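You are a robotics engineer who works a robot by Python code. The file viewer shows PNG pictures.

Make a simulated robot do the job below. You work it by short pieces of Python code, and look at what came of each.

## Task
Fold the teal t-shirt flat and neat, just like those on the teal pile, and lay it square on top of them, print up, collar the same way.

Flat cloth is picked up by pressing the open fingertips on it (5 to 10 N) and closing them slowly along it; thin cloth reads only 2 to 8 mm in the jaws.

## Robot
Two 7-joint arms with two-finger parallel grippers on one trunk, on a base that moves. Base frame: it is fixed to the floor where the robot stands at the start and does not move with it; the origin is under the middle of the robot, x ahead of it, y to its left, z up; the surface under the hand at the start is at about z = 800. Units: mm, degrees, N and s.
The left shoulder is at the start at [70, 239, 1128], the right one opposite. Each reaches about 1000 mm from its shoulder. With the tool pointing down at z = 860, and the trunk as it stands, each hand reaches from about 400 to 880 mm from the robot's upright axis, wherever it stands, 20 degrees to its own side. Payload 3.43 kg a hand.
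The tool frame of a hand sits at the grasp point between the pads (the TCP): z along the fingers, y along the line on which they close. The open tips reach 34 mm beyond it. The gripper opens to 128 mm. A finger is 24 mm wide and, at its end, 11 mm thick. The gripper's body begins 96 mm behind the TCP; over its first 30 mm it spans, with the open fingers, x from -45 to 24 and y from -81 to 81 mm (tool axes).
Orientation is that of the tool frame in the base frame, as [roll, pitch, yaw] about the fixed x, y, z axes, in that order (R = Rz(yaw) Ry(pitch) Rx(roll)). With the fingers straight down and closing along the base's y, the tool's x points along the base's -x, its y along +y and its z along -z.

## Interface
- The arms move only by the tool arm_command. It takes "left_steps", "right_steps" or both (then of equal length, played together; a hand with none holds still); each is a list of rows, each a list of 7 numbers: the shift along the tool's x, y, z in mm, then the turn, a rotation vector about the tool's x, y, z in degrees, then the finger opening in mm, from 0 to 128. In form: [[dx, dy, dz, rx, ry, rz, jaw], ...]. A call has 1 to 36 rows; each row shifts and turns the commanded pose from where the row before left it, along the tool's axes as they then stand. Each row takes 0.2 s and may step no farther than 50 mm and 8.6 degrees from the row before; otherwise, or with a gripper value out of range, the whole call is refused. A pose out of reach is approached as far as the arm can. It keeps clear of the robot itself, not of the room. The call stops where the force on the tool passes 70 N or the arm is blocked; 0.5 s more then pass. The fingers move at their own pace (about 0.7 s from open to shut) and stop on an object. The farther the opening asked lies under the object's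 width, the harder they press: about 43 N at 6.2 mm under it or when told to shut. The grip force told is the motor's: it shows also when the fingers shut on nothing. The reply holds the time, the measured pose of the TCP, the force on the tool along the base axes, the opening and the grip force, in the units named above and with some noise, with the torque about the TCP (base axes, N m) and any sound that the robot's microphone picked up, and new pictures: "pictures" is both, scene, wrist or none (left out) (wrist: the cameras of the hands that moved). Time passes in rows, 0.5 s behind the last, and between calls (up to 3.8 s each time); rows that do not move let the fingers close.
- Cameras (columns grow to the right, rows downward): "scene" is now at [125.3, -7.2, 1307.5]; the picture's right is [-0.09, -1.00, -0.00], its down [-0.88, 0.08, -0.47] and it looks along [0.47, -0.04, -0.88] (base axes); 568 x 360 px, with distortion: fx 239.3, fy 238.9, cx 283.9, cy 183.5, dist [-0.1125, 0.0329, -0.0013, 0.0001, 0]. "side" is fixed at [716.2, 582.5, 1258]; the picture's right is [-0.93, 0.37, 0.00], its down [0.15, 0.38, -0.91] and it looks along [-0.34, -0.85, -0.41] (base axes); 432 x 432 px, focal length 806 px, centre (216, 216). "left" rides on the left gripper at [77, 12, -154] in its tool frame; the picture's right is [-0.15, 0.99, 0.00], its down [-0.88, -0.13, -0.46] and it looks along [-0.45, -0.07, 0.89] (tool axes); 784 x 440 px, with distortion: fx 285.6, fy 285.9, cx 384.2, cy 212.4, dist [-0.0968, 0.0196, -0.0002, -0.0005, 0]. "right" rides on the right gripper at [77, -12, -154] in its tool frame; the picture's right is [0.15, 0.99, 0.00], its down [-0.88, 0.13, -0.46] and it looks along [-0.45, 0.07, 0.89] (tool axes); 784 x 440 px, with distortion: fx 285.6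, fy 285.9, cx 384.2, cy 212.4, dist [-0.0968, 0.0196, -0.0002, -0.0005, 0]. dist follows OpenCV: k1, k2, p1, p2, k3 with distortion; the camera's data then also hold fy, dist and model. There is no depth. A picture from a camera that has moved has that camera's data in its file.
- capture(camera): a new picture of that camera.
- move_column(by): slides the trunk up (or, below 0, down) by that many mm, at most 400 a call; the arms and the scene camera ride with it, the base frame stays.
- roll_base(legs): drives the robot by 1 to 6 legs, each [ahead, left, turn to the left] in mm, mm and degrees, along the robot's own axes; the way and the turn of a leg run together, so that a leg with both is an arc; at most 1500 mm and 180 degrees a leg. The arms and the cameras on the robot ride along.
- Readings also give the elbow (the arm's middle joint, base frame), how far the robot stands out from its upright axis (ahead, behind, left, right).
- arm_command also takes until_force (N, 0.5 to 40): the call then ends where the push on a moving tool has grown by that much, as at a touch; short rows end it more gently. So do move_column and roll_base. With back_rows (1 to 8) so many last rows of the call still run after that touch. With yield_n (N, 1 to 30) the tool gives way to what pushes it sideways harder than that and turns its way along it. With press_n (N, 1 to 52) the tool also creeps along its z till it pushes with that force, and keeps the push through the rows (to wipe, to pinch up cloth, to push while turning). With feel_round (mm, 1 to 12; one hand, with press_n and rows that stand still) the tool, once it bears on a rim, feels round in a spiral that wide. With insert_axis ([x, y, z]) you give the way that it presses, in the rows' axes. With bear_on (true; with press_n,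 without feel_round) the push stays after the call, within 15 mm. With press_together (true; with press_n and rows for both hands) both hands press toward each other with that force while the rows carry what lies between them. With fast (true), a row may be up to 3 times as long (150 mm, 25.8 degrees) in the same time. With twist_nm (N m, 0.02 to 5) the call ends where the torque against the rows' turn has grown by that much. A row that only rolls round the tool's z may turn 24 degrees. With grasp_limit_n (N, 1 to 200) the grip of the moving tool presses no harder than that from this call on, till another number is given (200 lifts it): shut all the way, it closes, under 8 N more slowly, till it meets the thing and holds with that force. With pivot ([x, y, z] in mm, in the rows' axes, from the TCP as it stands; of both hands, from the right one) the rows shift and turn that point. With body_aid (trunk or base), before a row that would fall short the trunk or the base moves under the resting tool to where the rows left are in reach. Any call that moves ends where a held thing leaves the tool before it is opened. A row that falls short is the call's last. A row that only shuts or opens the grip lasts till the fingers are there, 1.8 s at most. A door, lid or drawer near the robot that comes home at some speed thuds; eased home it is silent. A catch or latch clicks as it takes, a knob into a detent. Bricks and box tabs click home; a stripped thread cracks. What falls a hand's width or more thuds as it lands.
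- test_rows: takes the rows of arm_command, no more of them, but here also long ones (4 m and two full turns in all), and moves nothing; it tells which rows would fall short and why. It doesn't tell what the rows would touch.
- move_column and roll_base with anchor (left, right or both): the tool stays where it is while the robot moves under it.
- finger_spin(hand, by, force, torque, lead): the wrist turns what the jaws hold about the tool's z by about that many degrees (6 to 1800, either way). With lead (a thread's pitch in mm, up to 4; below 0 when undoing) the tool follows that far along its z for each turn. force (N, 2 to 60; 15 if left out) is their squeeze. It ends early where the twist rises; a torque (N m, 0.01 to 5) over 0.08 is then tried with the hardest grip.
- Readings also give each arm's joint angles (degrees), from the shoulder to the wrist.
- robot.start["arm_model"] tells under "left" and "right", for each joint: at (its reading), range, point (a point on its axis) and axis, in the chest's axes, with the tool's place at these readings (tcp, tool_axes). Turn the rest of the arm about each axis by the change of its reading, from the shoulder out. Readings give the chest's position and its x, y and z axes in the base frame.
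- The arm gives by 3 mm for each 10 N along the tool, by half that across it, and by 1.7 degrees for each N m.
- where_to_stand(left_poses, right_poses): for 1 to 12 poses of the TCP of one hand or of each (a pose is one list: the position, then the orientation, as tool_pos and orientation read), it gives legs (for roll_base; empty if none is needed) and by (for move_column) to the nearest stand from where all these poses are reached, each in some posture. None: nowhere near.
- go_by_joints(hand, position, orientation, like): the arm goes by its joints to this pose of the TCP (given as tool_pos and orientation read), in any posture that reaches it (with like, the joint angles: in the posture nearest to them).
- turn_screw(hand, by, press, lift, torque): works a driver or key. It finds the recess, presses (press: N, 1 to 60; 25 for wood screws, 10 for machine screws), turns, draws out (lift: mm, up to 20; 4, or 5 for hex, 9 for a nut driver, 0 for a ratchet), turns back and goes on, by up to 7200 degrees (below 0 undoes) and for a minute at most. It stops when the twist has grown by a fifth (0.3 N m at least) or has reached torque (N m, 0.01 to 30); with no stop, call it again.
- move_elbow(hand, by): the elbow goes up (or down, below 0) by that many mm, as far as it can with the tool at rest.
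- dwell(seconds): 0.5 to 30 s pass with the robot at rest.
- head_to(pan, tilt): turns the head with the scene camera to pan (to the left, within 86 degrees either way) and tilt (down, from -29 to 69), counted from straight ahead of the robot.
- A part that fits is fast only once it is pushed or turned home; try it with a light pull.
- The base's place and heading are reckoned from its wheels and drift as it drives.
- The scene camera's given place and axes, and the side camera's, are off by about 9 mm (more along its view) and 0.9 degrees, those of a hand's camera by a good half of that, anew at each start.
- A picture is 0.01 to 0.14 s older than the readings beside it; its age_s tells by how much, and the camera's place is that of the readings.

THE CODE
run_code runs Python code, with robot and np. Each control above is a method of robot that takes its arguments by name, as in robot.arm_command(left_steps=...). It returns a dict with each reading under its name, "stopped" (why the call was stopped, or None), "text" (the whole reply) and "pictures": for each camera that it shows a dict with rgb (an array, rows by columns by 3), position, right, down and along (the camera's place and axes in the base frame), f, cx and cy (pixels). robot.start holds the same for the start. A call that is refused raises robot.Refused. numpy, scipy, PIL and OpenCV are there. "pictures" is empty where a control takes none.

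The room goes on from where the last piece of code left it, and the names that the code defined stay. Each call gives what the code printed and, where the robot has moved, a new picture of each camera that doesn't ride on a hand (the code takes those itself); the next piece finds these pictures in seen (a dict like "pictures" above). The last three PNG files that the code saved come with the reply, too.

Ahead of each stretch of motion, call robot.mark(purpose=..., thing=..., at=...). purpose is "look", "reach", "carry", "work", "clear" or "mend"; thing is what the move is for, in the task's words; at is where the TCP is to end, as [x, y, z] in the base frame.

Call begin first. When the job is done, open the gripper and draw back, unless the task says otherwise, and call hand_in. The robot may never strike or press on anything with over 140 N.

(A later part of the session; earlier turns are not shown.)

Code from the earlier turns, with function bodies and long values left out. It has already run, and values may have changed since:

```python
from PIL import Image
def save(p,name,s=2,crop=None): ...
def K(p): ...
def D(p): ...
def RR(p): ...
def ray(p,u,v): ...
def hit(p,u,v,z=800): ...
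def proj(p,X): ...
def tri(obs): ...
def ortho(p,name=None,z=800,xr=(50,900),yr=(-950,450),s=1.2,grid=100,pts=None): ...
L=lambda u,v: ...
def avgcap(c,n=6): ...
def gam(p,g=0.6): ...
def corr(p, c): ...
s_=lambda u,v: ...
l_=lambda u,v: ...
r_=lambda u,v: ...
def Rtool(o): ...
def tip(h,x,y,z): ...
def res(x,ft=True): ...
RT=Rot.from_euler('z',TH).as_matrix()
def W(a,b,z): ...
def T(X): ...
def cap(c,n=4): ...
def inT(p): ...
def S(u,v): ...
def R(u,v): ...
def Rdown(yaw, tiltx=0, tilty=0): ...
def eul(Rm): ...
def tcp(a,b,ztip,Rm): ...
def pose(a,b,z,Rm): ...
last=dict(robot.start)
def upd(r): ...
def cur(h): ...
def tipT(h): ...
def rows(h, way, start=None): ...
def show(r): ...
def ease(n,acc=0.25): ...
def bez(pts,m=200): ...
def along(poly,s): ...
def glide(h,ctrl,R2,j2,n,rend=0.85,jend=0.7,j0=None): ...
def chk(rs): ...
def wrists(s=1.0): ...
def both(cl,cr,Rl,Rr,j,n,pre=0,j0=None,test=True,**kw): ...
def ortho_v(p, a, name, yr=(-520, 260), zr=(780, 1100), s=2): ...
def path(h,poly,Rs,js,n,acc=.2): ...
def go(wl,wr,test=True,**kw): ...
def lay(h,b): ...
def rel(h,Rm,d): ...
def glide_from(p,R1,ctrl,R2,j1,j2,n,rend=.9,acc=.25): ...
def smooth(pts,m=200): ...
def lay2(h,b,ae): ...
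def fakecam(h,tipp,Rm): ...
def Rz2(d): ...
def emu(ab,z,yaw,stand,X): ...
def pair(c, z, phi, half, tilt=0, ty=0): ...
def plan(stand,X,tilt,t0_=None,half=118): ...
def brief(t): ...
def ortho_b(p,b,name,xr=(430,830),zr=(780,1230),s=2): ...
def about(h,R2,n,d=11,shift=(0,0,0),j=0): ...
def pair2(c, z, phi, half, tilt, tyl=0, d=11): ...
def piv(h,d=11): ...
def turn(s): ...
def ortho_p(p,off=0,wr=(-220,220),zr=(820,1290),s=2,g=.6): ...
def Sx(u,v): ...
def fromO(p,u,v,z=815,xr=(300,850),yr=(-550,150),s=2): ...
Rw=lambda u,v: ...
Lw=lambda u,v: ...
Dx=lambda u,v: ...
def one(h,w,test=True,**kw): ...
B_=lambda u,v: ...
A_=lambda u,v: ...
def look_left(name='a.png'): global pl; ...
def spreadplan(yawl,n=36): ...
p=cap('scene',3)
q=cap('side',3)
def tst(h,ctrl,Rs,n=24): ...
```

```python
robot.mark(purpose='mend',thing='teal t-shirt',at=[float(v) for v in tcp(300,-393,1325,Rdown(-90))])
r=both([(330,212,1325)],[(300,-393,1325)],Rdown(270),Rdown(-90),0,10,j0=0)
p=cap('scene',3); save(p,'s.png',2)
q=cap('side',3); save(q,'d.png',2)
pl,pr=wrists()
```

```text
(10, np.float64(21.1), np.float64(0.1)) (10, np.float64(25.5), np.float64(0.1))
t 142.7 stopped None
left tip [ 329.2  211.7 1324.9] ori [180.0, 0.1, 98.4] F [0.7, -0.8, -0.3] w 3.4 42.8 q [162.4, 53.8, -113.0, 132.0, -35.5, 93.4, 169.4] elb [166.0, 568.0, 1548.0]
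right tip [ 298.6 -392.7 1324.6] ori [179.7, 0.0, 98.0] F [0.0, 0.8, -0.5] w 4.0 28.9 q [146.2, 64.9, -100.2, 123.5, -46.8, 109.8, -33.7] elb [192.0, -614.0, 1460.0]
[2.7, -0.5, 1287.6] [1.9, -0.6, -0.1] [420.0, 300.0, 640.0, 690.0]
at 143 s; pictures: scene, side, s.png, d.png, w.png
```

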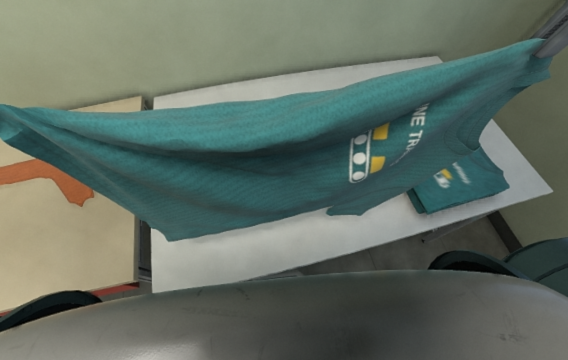

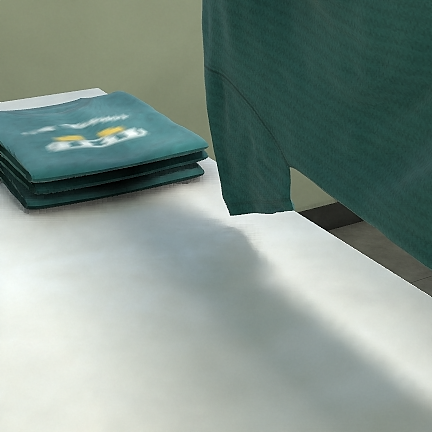

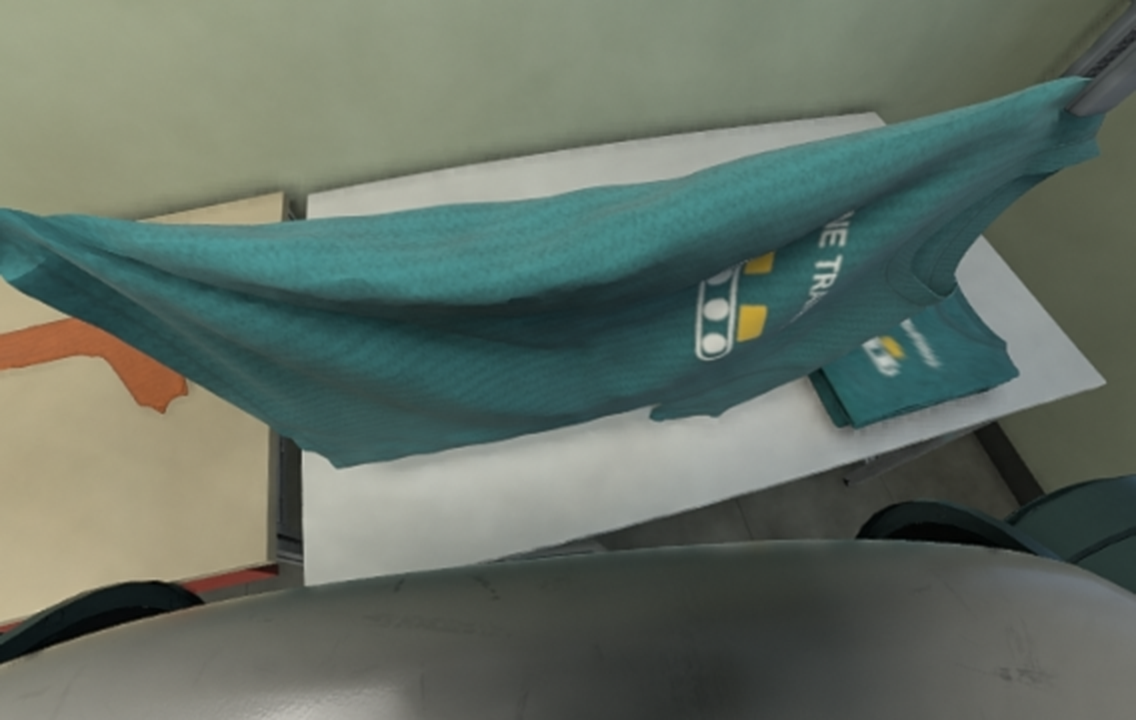

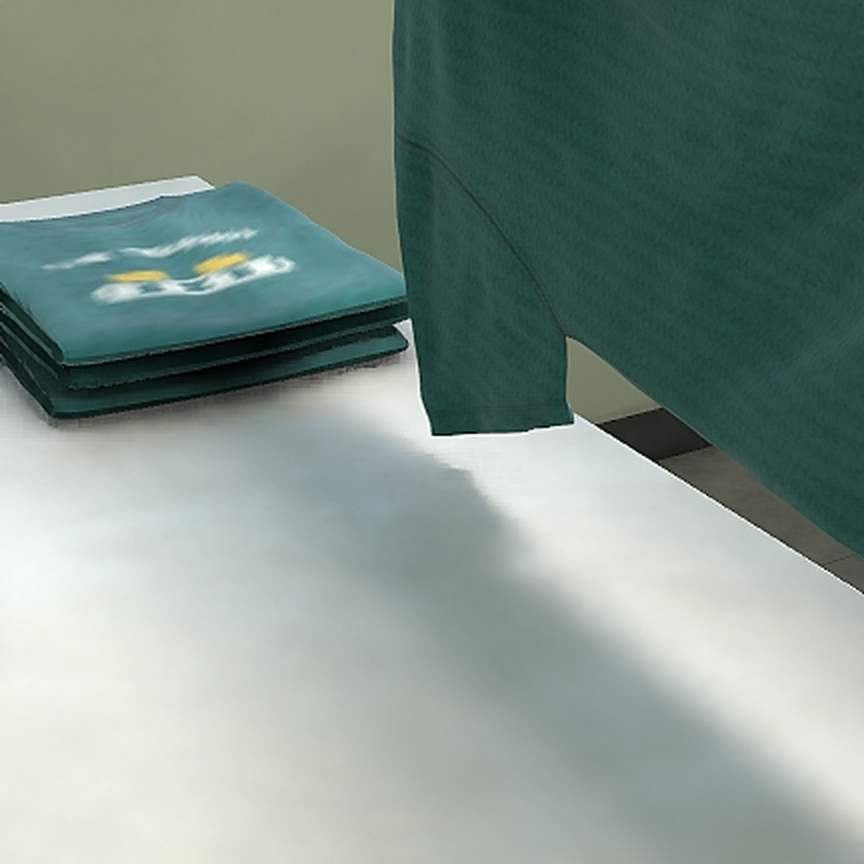

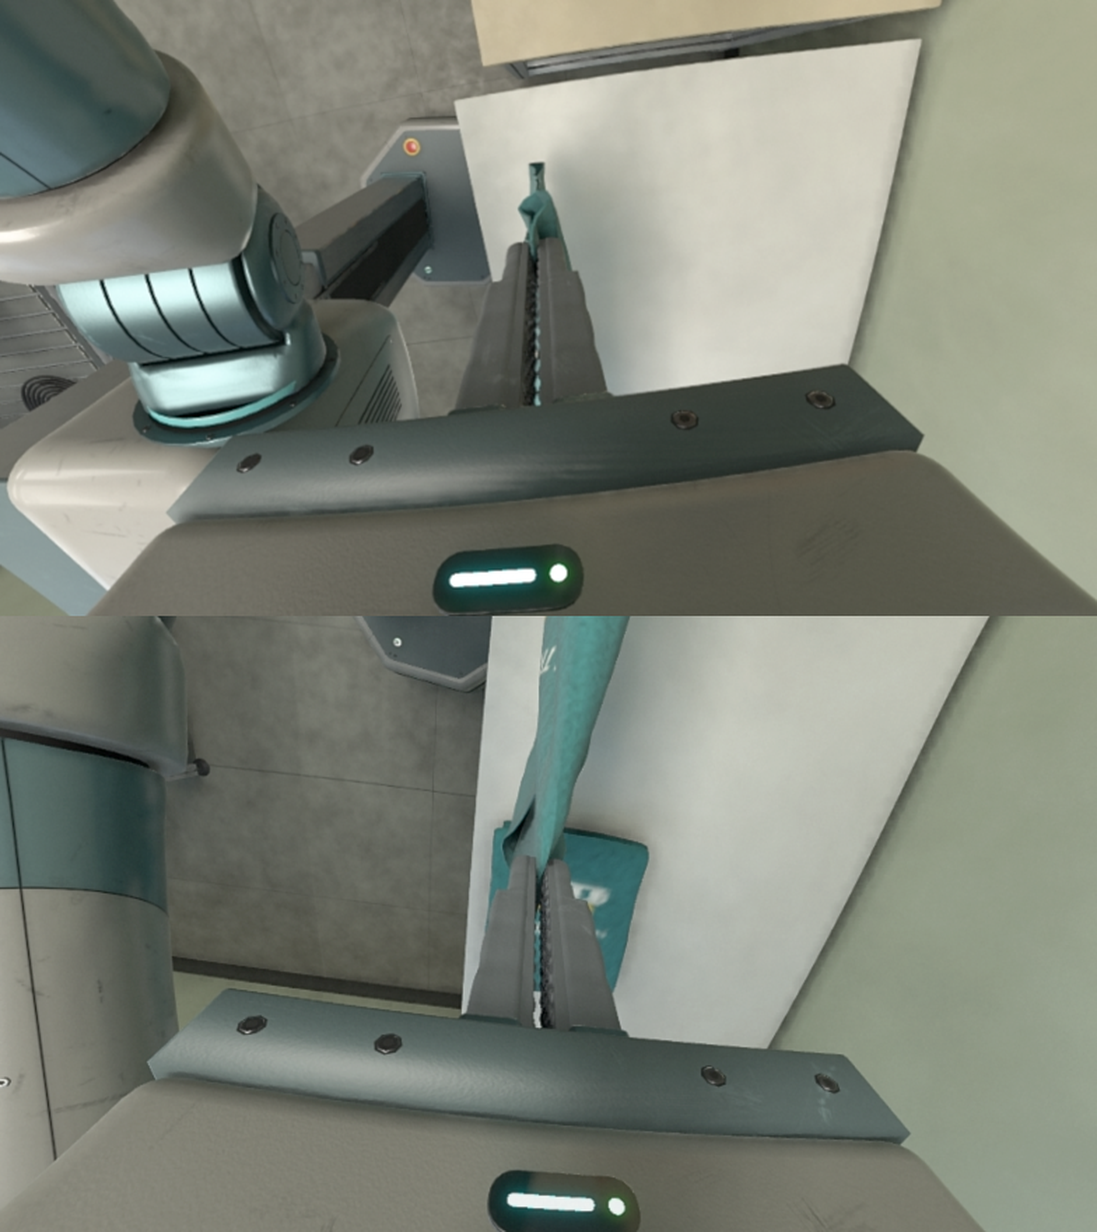

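```python
ortho_v(p,312,'v.png',yr=(-520,300),zr=(780,1400),s=1.3)
print(T(tri([(p,716/2,417/2),(q,432/2,434/2)])[0]),T(tri([(p,652/2,419/2),(q,574/2,423/2)])[0]))
```

```text
[ 327.3 -324.7  818.8] [ 318.  -201.6  879.8]
at 143 s; pictures: v.png
```

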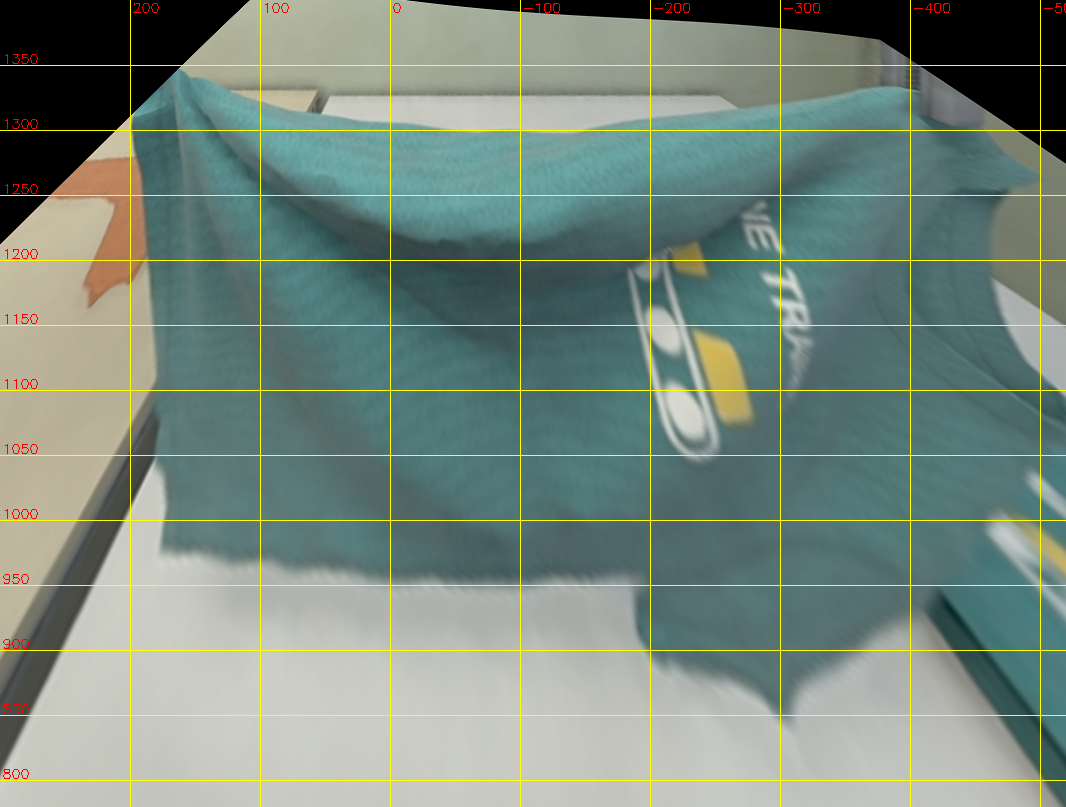

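```python
Rl,Rr=Rdown(270,-15),Rdown(-90,-15)
pl_=smooth([tipT('left'),(420,218,1260),(640,221,1030),(825,221,835),(855,221,811)])
pr_=smooth([tipT('right'),(385,-395,1260),(600,-395,1030),(785,-395,835),(815,-395,811)])
wl=path('left',pl_,[Rdown(270),Rl],0,26); wr=path('right',pr_,[Rdown(-90),Rr],0,26)
robot.mark(purpose='mend',thing='teal t-shirt',at=[float(v) for v in tcp(815,-395,811,Rr)])
r=go(wl,wr)
p=cap('scene',3); ortho(inT(p),'o.png',z=805,xr=(200,980),yr=(-560,320),s=1.2)
q=cap('side',3); save(q,'d.png',2)
pl,pr=wrists()
```

```text
(26, np.float64(35.5), np.float64(1.4)) (26, np.float64(35.1), np.float64(1.4))
t 148.9 stopped None
left tip [855.3 220.8 811.1] ori [165.3, 0.0, 97.8] F [-0.1, -1.2, 0.4] w 3.4 42.8 q [83.5, 29.0, -117.8, 54.9, -86.2, 49.2, 127.3] elb [454.0, 422.0, 1230.1]
right tip [ 815.7 -395.1  809.9] ori [165.3, 0.1, 98.4] F [-0.9, 0.6, 0.9] w 4.0 28.5 q [77.9, 17.3, -107.8, 33.0, -80.4, 53.8, -82.1] elb [477.0, -337.0, 1191.0]
[6.5, 0.3, 1288.3] [1.9, -0.6, -0.1] [900.0, 300.0, 500.0, 410.0]
at 149 s; pictures: scene, side, o.png, d.png, w.png
```

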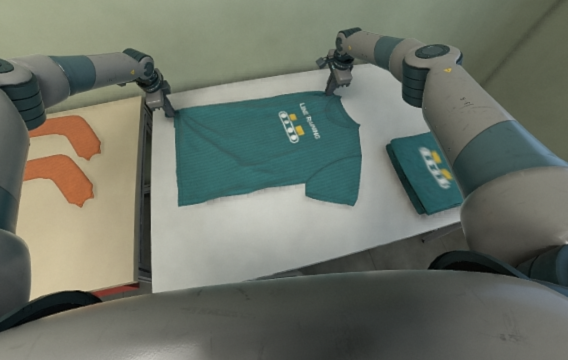

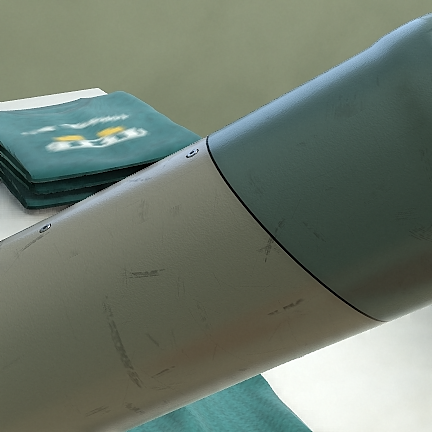

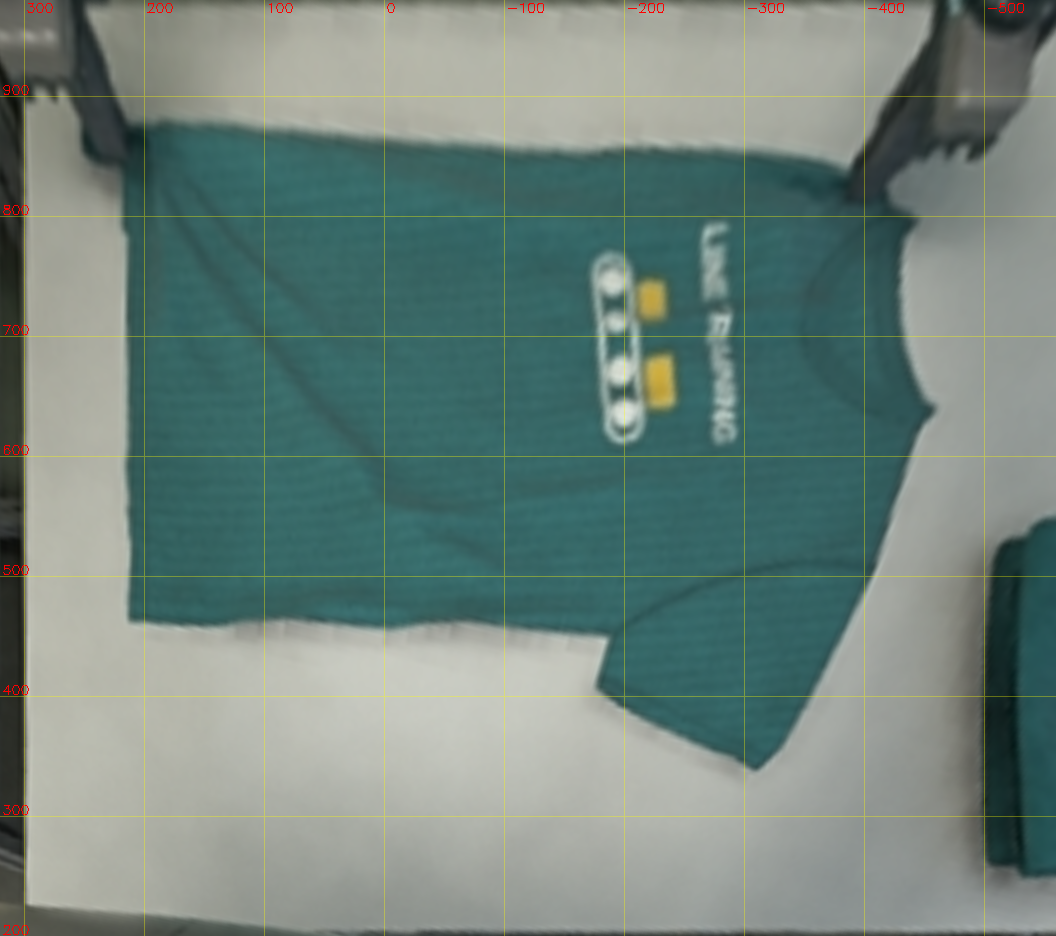

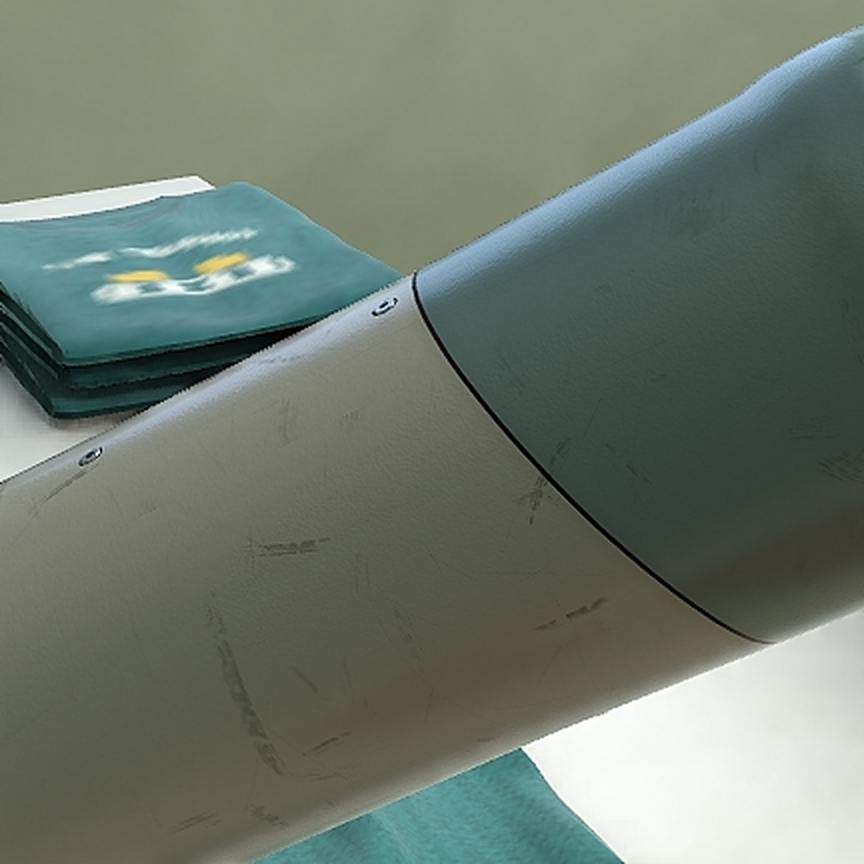

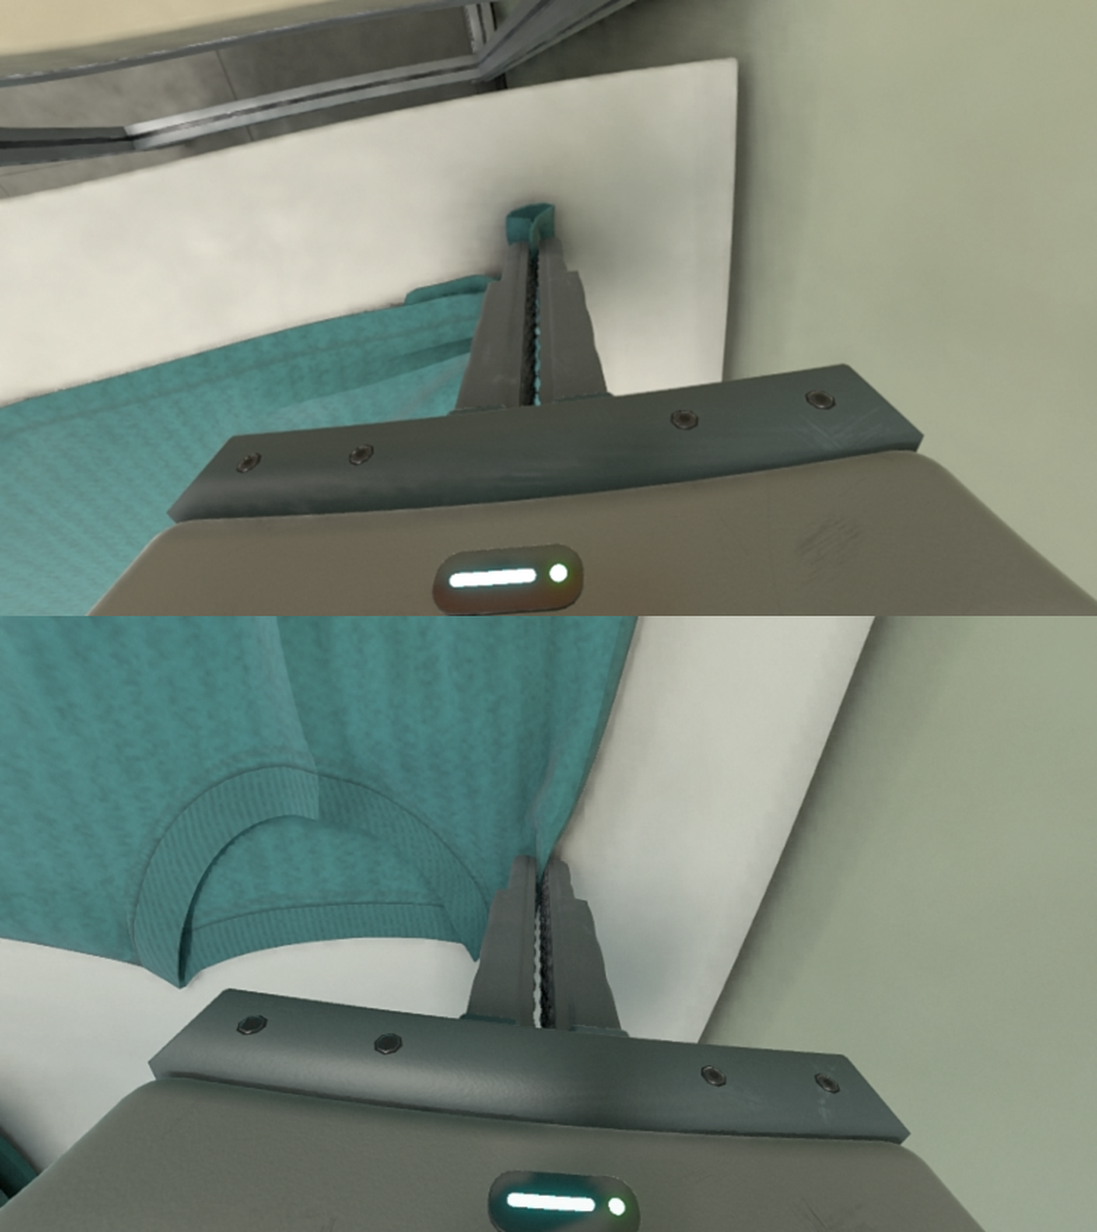

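```python
robot.mark(purpose='mend',thing='teal t-shirt',at=[float(v) for v in tcp(587,-414,865,Rdown(-90))])
wl=rel('left',Rl,(0,0,0)); wr=rel('right',Rr,(0,0,0))
wl+=glide_from(wl[-1][0],Rl,[(850,220,905),(640,200,915),(574,193,865)],Rdown(270),46,50,11)
wr+=glide_from(wr[-1][0],Rr,[(810,-395,905),(650,-410,915),(587,-414,865)],Rdown(-90),46,50,11)
r=go(wl,wr)
p=cap('scene',3); ortho(inT(p),'o.png',z=805,xr=(200,980),yr=(-560,320),s=1.2)
pl,pr=cap('left',3),cap('right',3)
a=ortho(inT(gam(pl,.8)),None,z=804,xr=(420,760),yr=(60,300),s=2.2,grid=50)
b=ortho(inT(gam(pr,.8)),None,z=804,xr=(420,760),yr=(-500,-260),s=2.2,grid=50)
Image.fromarray(np.hstack([a,b])).save('w.png')
q=cap('side',3); save(q,'d.png',2)
```

```text
(15, np.float64(36.1), np.float64(2.0)) (15, np.float64(30.1), np.float64(2.0))
t 153.0 stopped None
left tip [574.8 191.3 863.5] ori [179.7, -0.1, 98.2] F [-0.1, -0.3, -1.1] w 48.4 0.1 q [96.0, 45.5, -123.8, 111.5, -98.0, 61.0, 165.1] elb [390.0, 526.0, 1303.0]
right tip [ 586.4 -414.2  864.8] ori [179.8, -0.1, 97.9] F [0.3, 0.2, 0.2] w 48.4 0.0 q [92.6, 44.2, -118.3, 90.3, -88.3, 63.2, -52.7] elb [397.0, -518.0, 1287.0]
[5.6, -0.1, 1287.0] [1.9, -0.6, -0.1] [710.0, 300.0, 610.0, 600.0]
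at 153 s; pictures: scene, side, o.png, w.png, d.png
```

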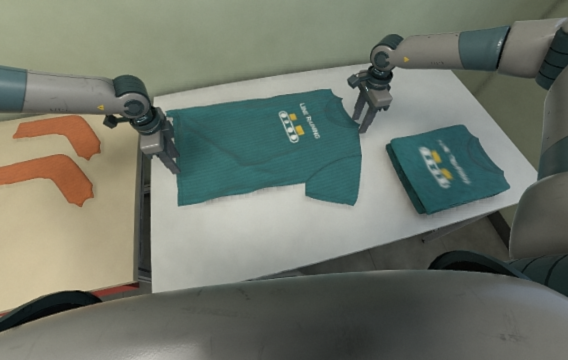

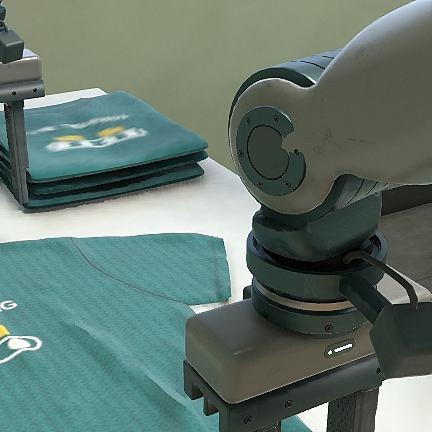

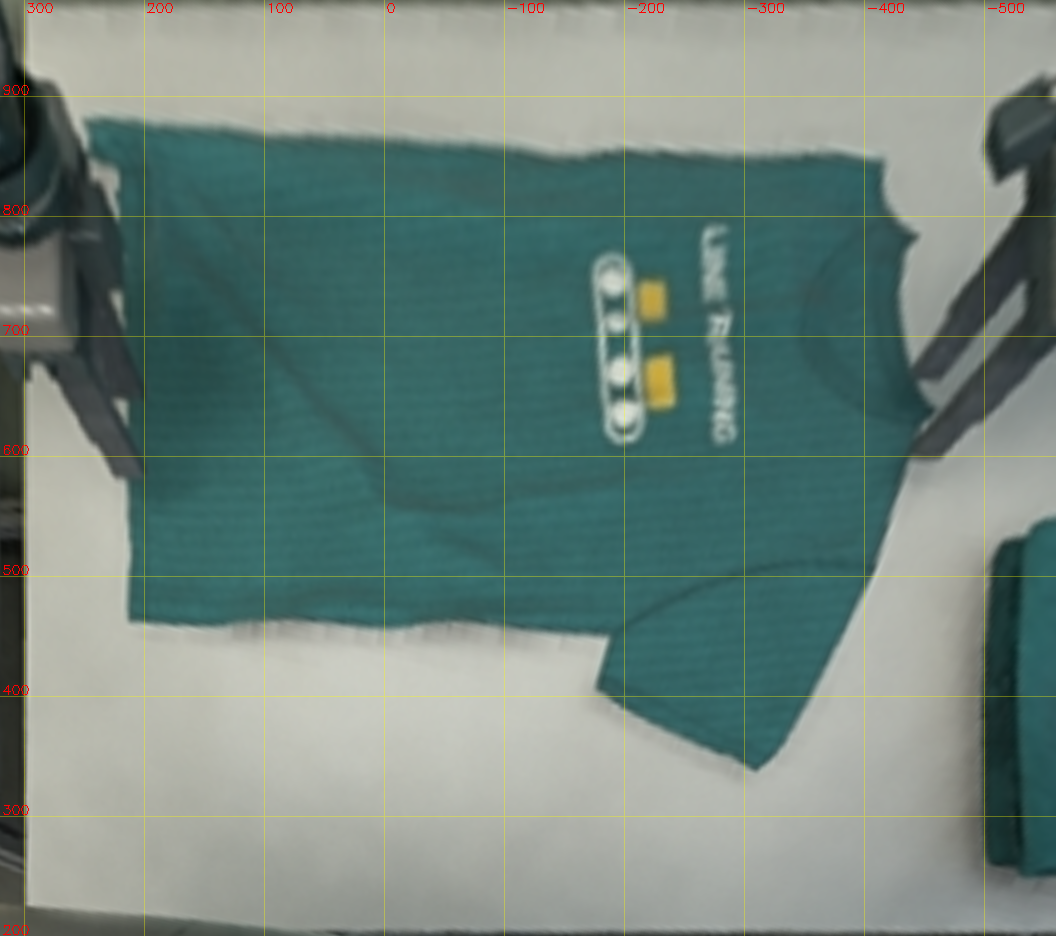

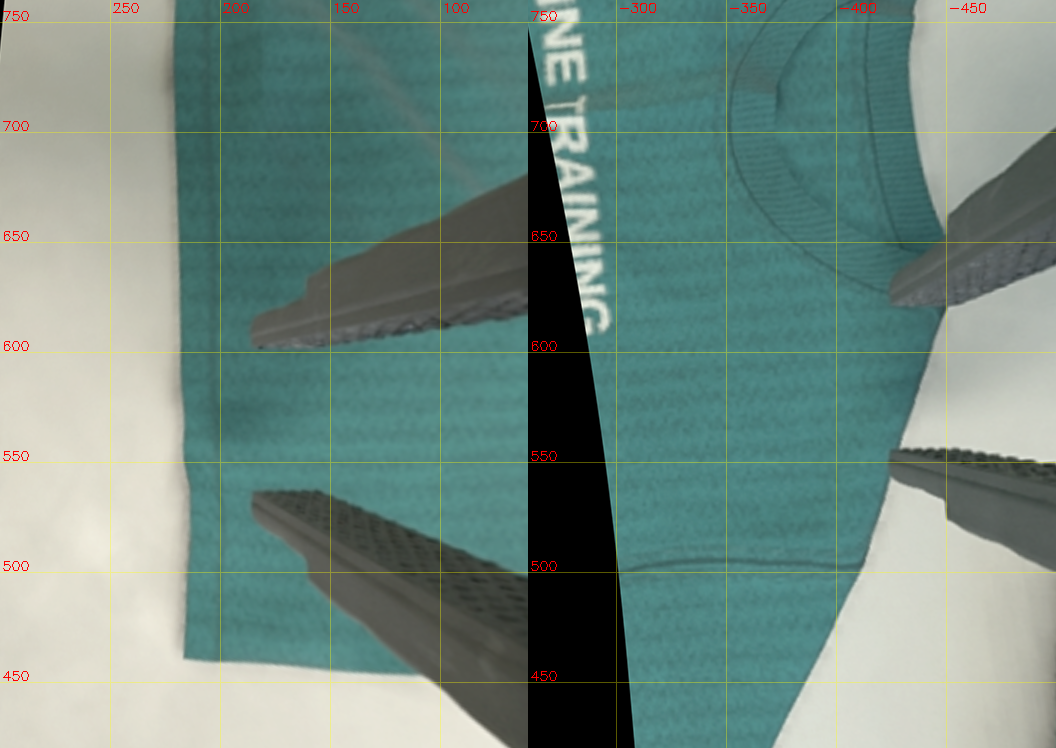

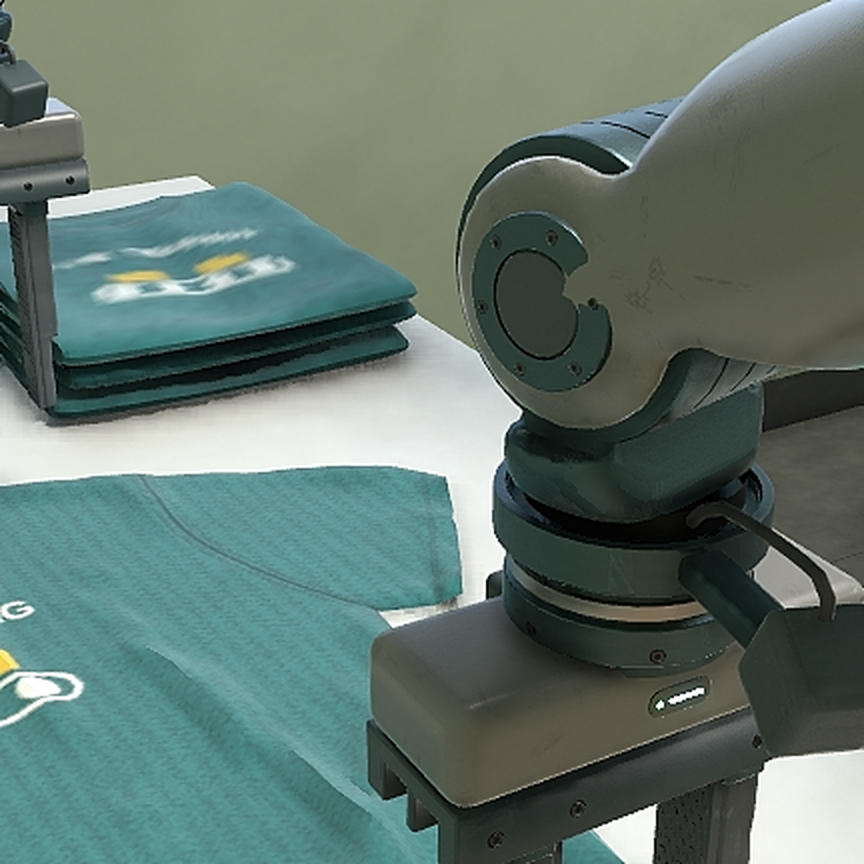

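```python
def tst2(h,pts,R,n=34):
    w=[(np.array(q,float),R,0) for q in pts]
    return robot.test_rows(**{h+'_steps':rows(h,w)})['text'][:350]
for xf in (690,730,770):
    print(xf,'L',tst2('left',[(573,198,811),(560,205,1100),(xf-260,205,1325),(xf+10,205,1070),(xf-120,205,940),(xf-246,205,811)],Rdown(270)))
    print(xf,'R',tst2('right',[(580,-416,811),(560,-420,1100),(xf-260,-420,1325),(xf+10,-420,1070),(xf-120,-420,940),(xf-246,-420,811)],Rdown(-90)))
```

```text
690 L every row is in reach
690 R every row is in reach
730 L every row is in reach
730 R every row is in reach
770 L every row is in reach
770 R every row is in reach
at 153 s; pictures: scene, side
```

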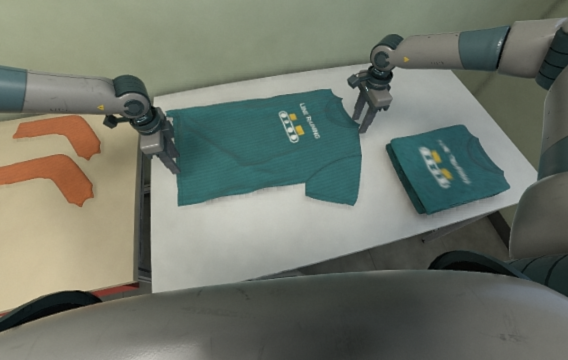

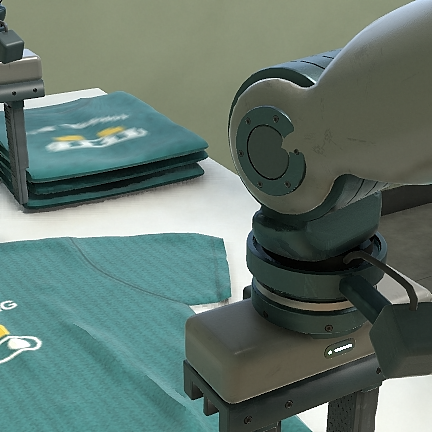

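```python
robot.mark(purpose='mend',thing='teal t-shirt',at=[float(v) for v in tcp(580,-416,802,Rdown(-90))])
r=both([(573,198,809)],[(580,-416,809)],Rdown(270),Rdown(-90),48,4,j0=48)
st=[[0,0,0,0,0,0,48]]*6+[[0,0,0,0,0,0,j] for j in (41,34,27,20,13,6,0,0)]
r=upd(robot.arm_command(left_steps=st,right_steps=st,press_n=7)); show(r)
pl,pr=wrists()
```

```text
(4, np.float64(18.3), np.float64(0.1)) (4, np.float64(18.7), np.float64(0.1))
t 154.2 stopped None
left tip [572.9 198.2 808.5] ori [-180.0, -0.1, 98.2] F [0.4, -0.1, -0.3] w 48.4 0.1 q [88.0, 45.9, -120.8, 108.1, -102.9, 60.0, 164.4] elb [388.0, 527.0, 1255.0]
right tip [ 580.2 -415.6  808.7] ori [179.9, -0.1, 98.4] F [0.1, 0.5, 0.6] w 48.4 0.2 q [88.3, 42.9, -120.2, 87.7, -90.2, 58.3, -53.1] elb [403.0, -510.0, 1257.0]
[5.7, -0.0, 1282.9] [1.9, -0.6, -0.1] [700.0, 300.0, 610.0, 600.0]
t 158.5 stopped None
left tip [573.3 197.5 802.5] ori [179.7, 0.3, 98.1] F [0.4, -0.9, 6.2] w 3.4 43.2 q [87.0, 45.8, -120.5, 107.5, -103.5, 59.4, 164.1] elb [387.0, 527.0, 1250.0]
right tip [ 580.2 -415.2  802.6] ori [180.0, 0.1, 98.3] F [0.2, 1.1, 7.2] w 3.1 42.6 q [87.5, 42.3, -120.1, 86.8, -90.4, 58.1, -53.2] elb [405.0, -507.0, 1252.0]
[4.2, 0.0, 1282.9] [1.9, -0.6, -0.1] [700.0, 300.0, 610.0, 590.0]
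at 159 s; pictures: scene, side, w.png
```

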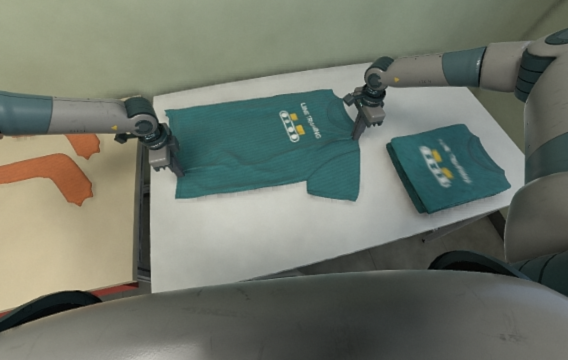

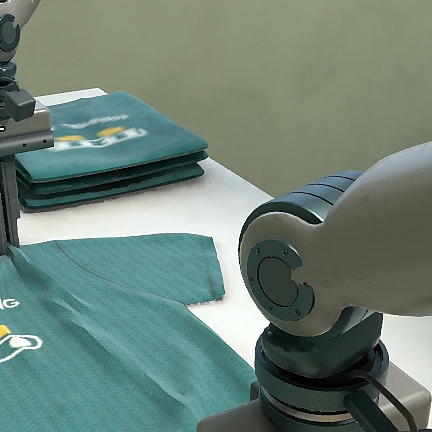

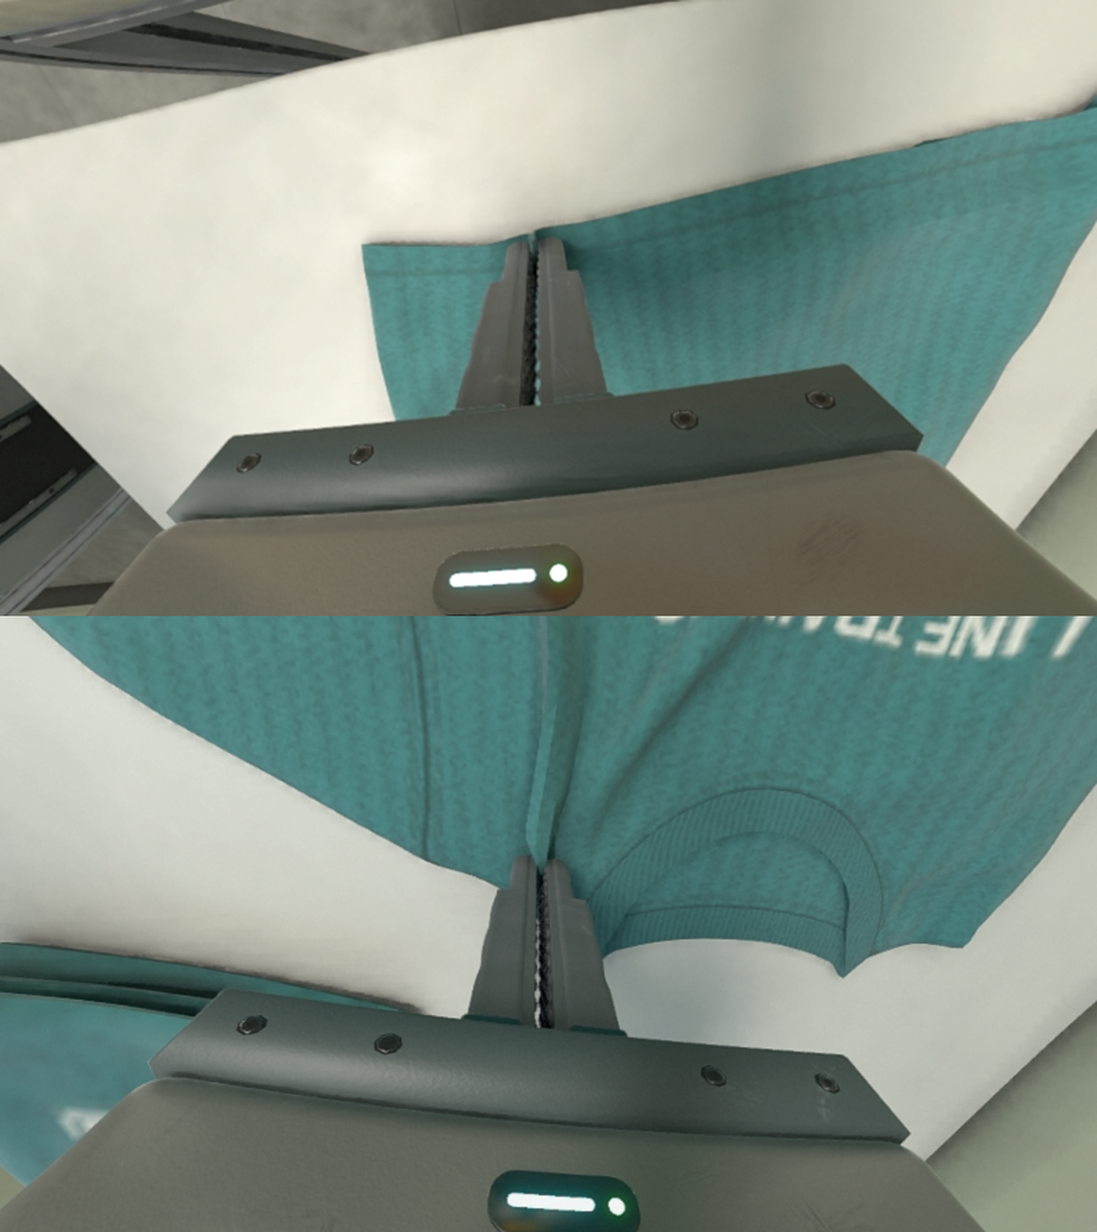

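```python
Rl,Rr=Rdown(270),Rdown(-90)
pl_=smooth([tipT('left'),(574,207,850),(570,218,960),(520,223,1200),(450,223,1335)])
pr_=smooth([tipT('right'),(578,-415,850),(570,-411,960),(520,-407,1200),(450,-407,1335)])
robot.mark(purpose='mend',thing='teal t-shirt',at=[float(v) for v in tcp(450,-407,1335,Rr)])
r=go(path('left',pl_,[Rl],0,18),path('right',pr_,[Rr],0,18))
p=cap('scene',3); ortho_v(p,450,'v.png',yr=(-520,300),zr=(780,1400),s=1.3)
q=cap('side',3); save(q,'d.png',2)
pl,pr=wrists()
```

```text
(18, np.float64(38.7), np.float64(0.0)) (18, np.float64(38.6), np.float64(0.0))
t 162.5 stopped None
left tip [ 452.9  220.6 1331.6] ori [-179.8, -0.1, 98.3] F [-0.1, -1.0, -1.6] w 3.4 43.3 q [146.1, 52.2, -107.4, 115.2, -48.1, 101.5, 160.3] elb [238.0, 559.0, 1515.0]
right tip [ 450.6 -407.7 1332.1] ori [180.0, 0.1, 98.3] F [-0.3, 0.8, -1.1] w 3.1 43.4 q [137.5, 52.4, -105.5, 100.3, -57.9, 107.1, -49.4] elb [270.0, -559.0, 1488.0]
[4.2, 0.0, 1282.0] [1.9, -0.6, -0.1] [570.0, 300.0, 640.0, 640.0]
at 163 s; pictures: scene, side, v.png, d.png, w.png
```

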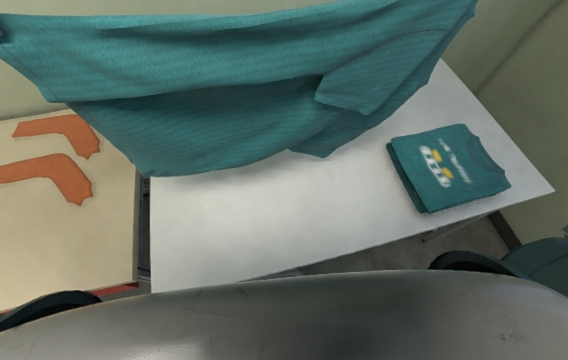

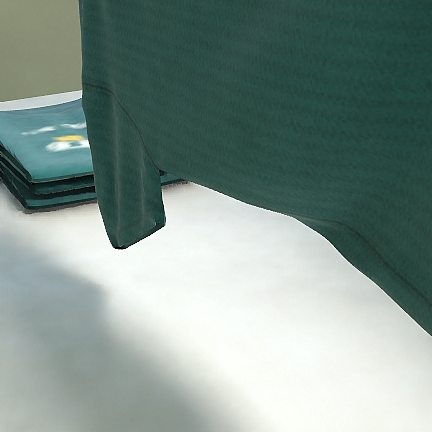

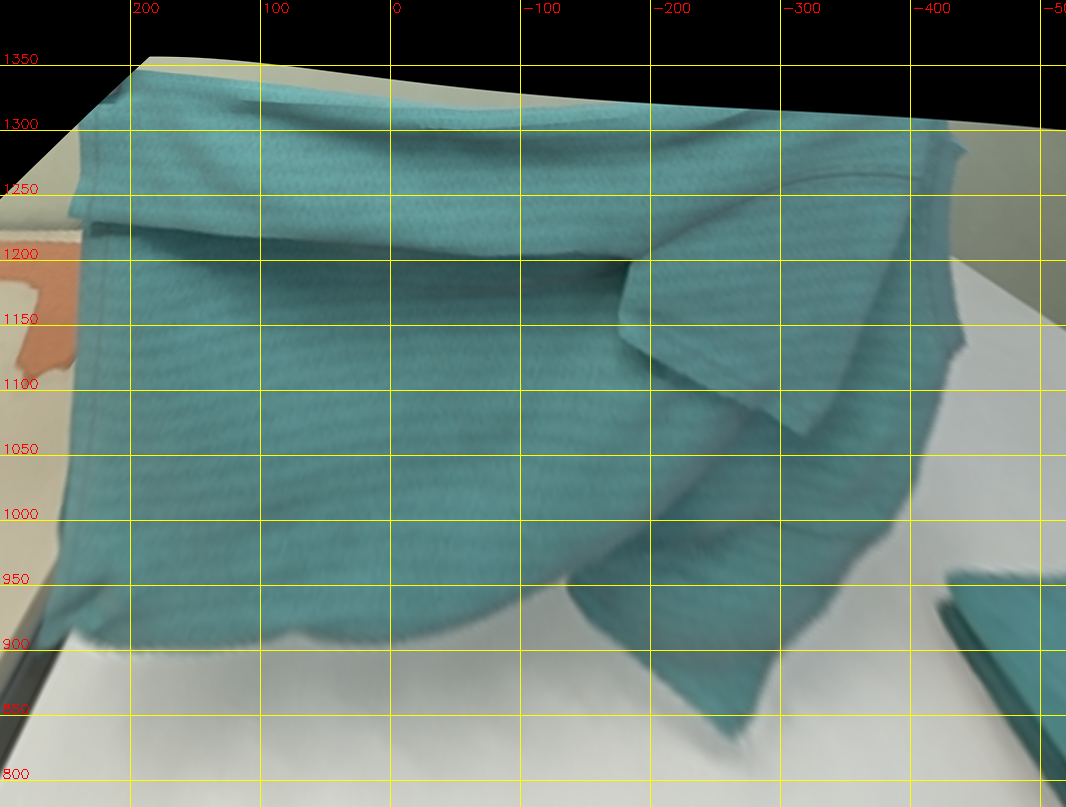

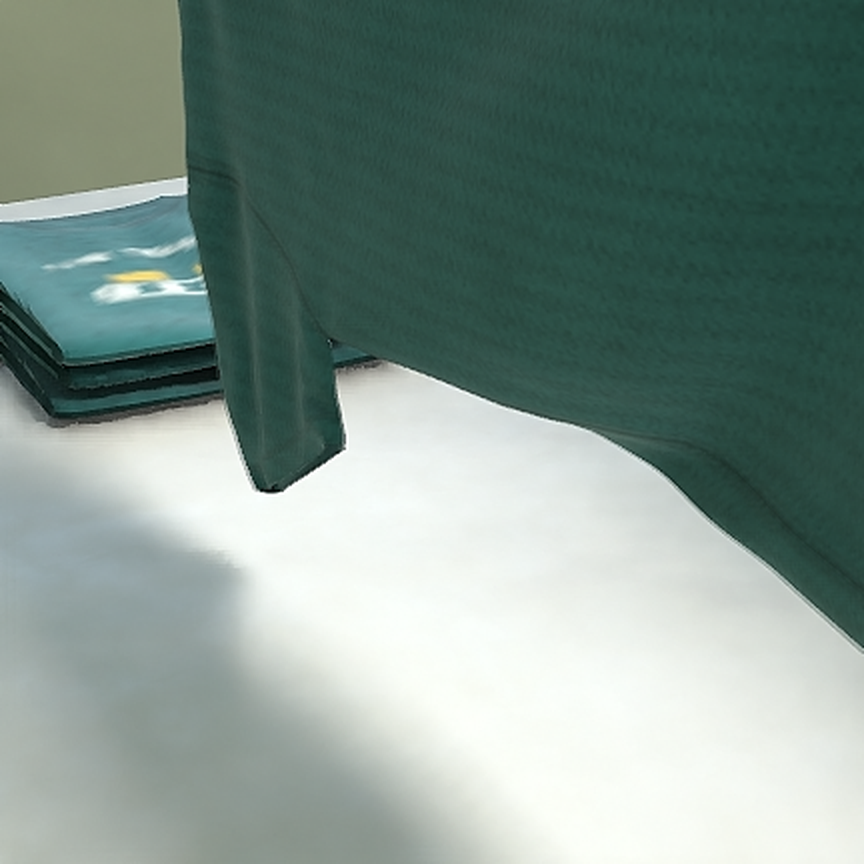

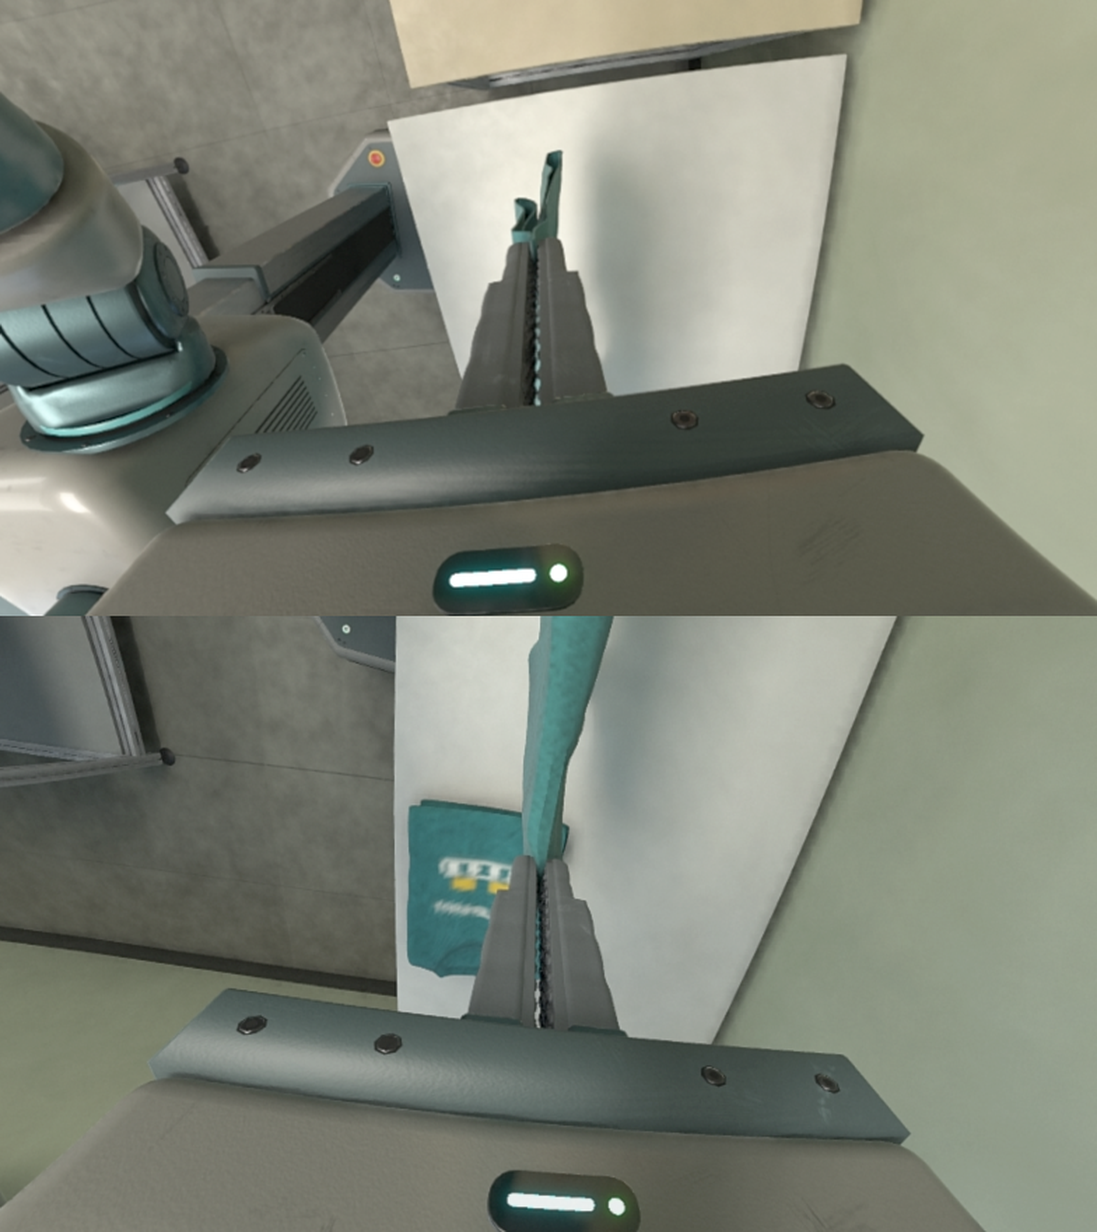

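```python
p=cap('scene',3); ortho_v(p,450,'v.png',yr=(-520,300),zr=(780,1400),s=1.3); save(gam(p,.8),'s.png',2)
q=cap('side',3); save(gam(q,.7),'d.png',2)
```

```text
at 165 s; pictures: v.png, s.png, d.png
```

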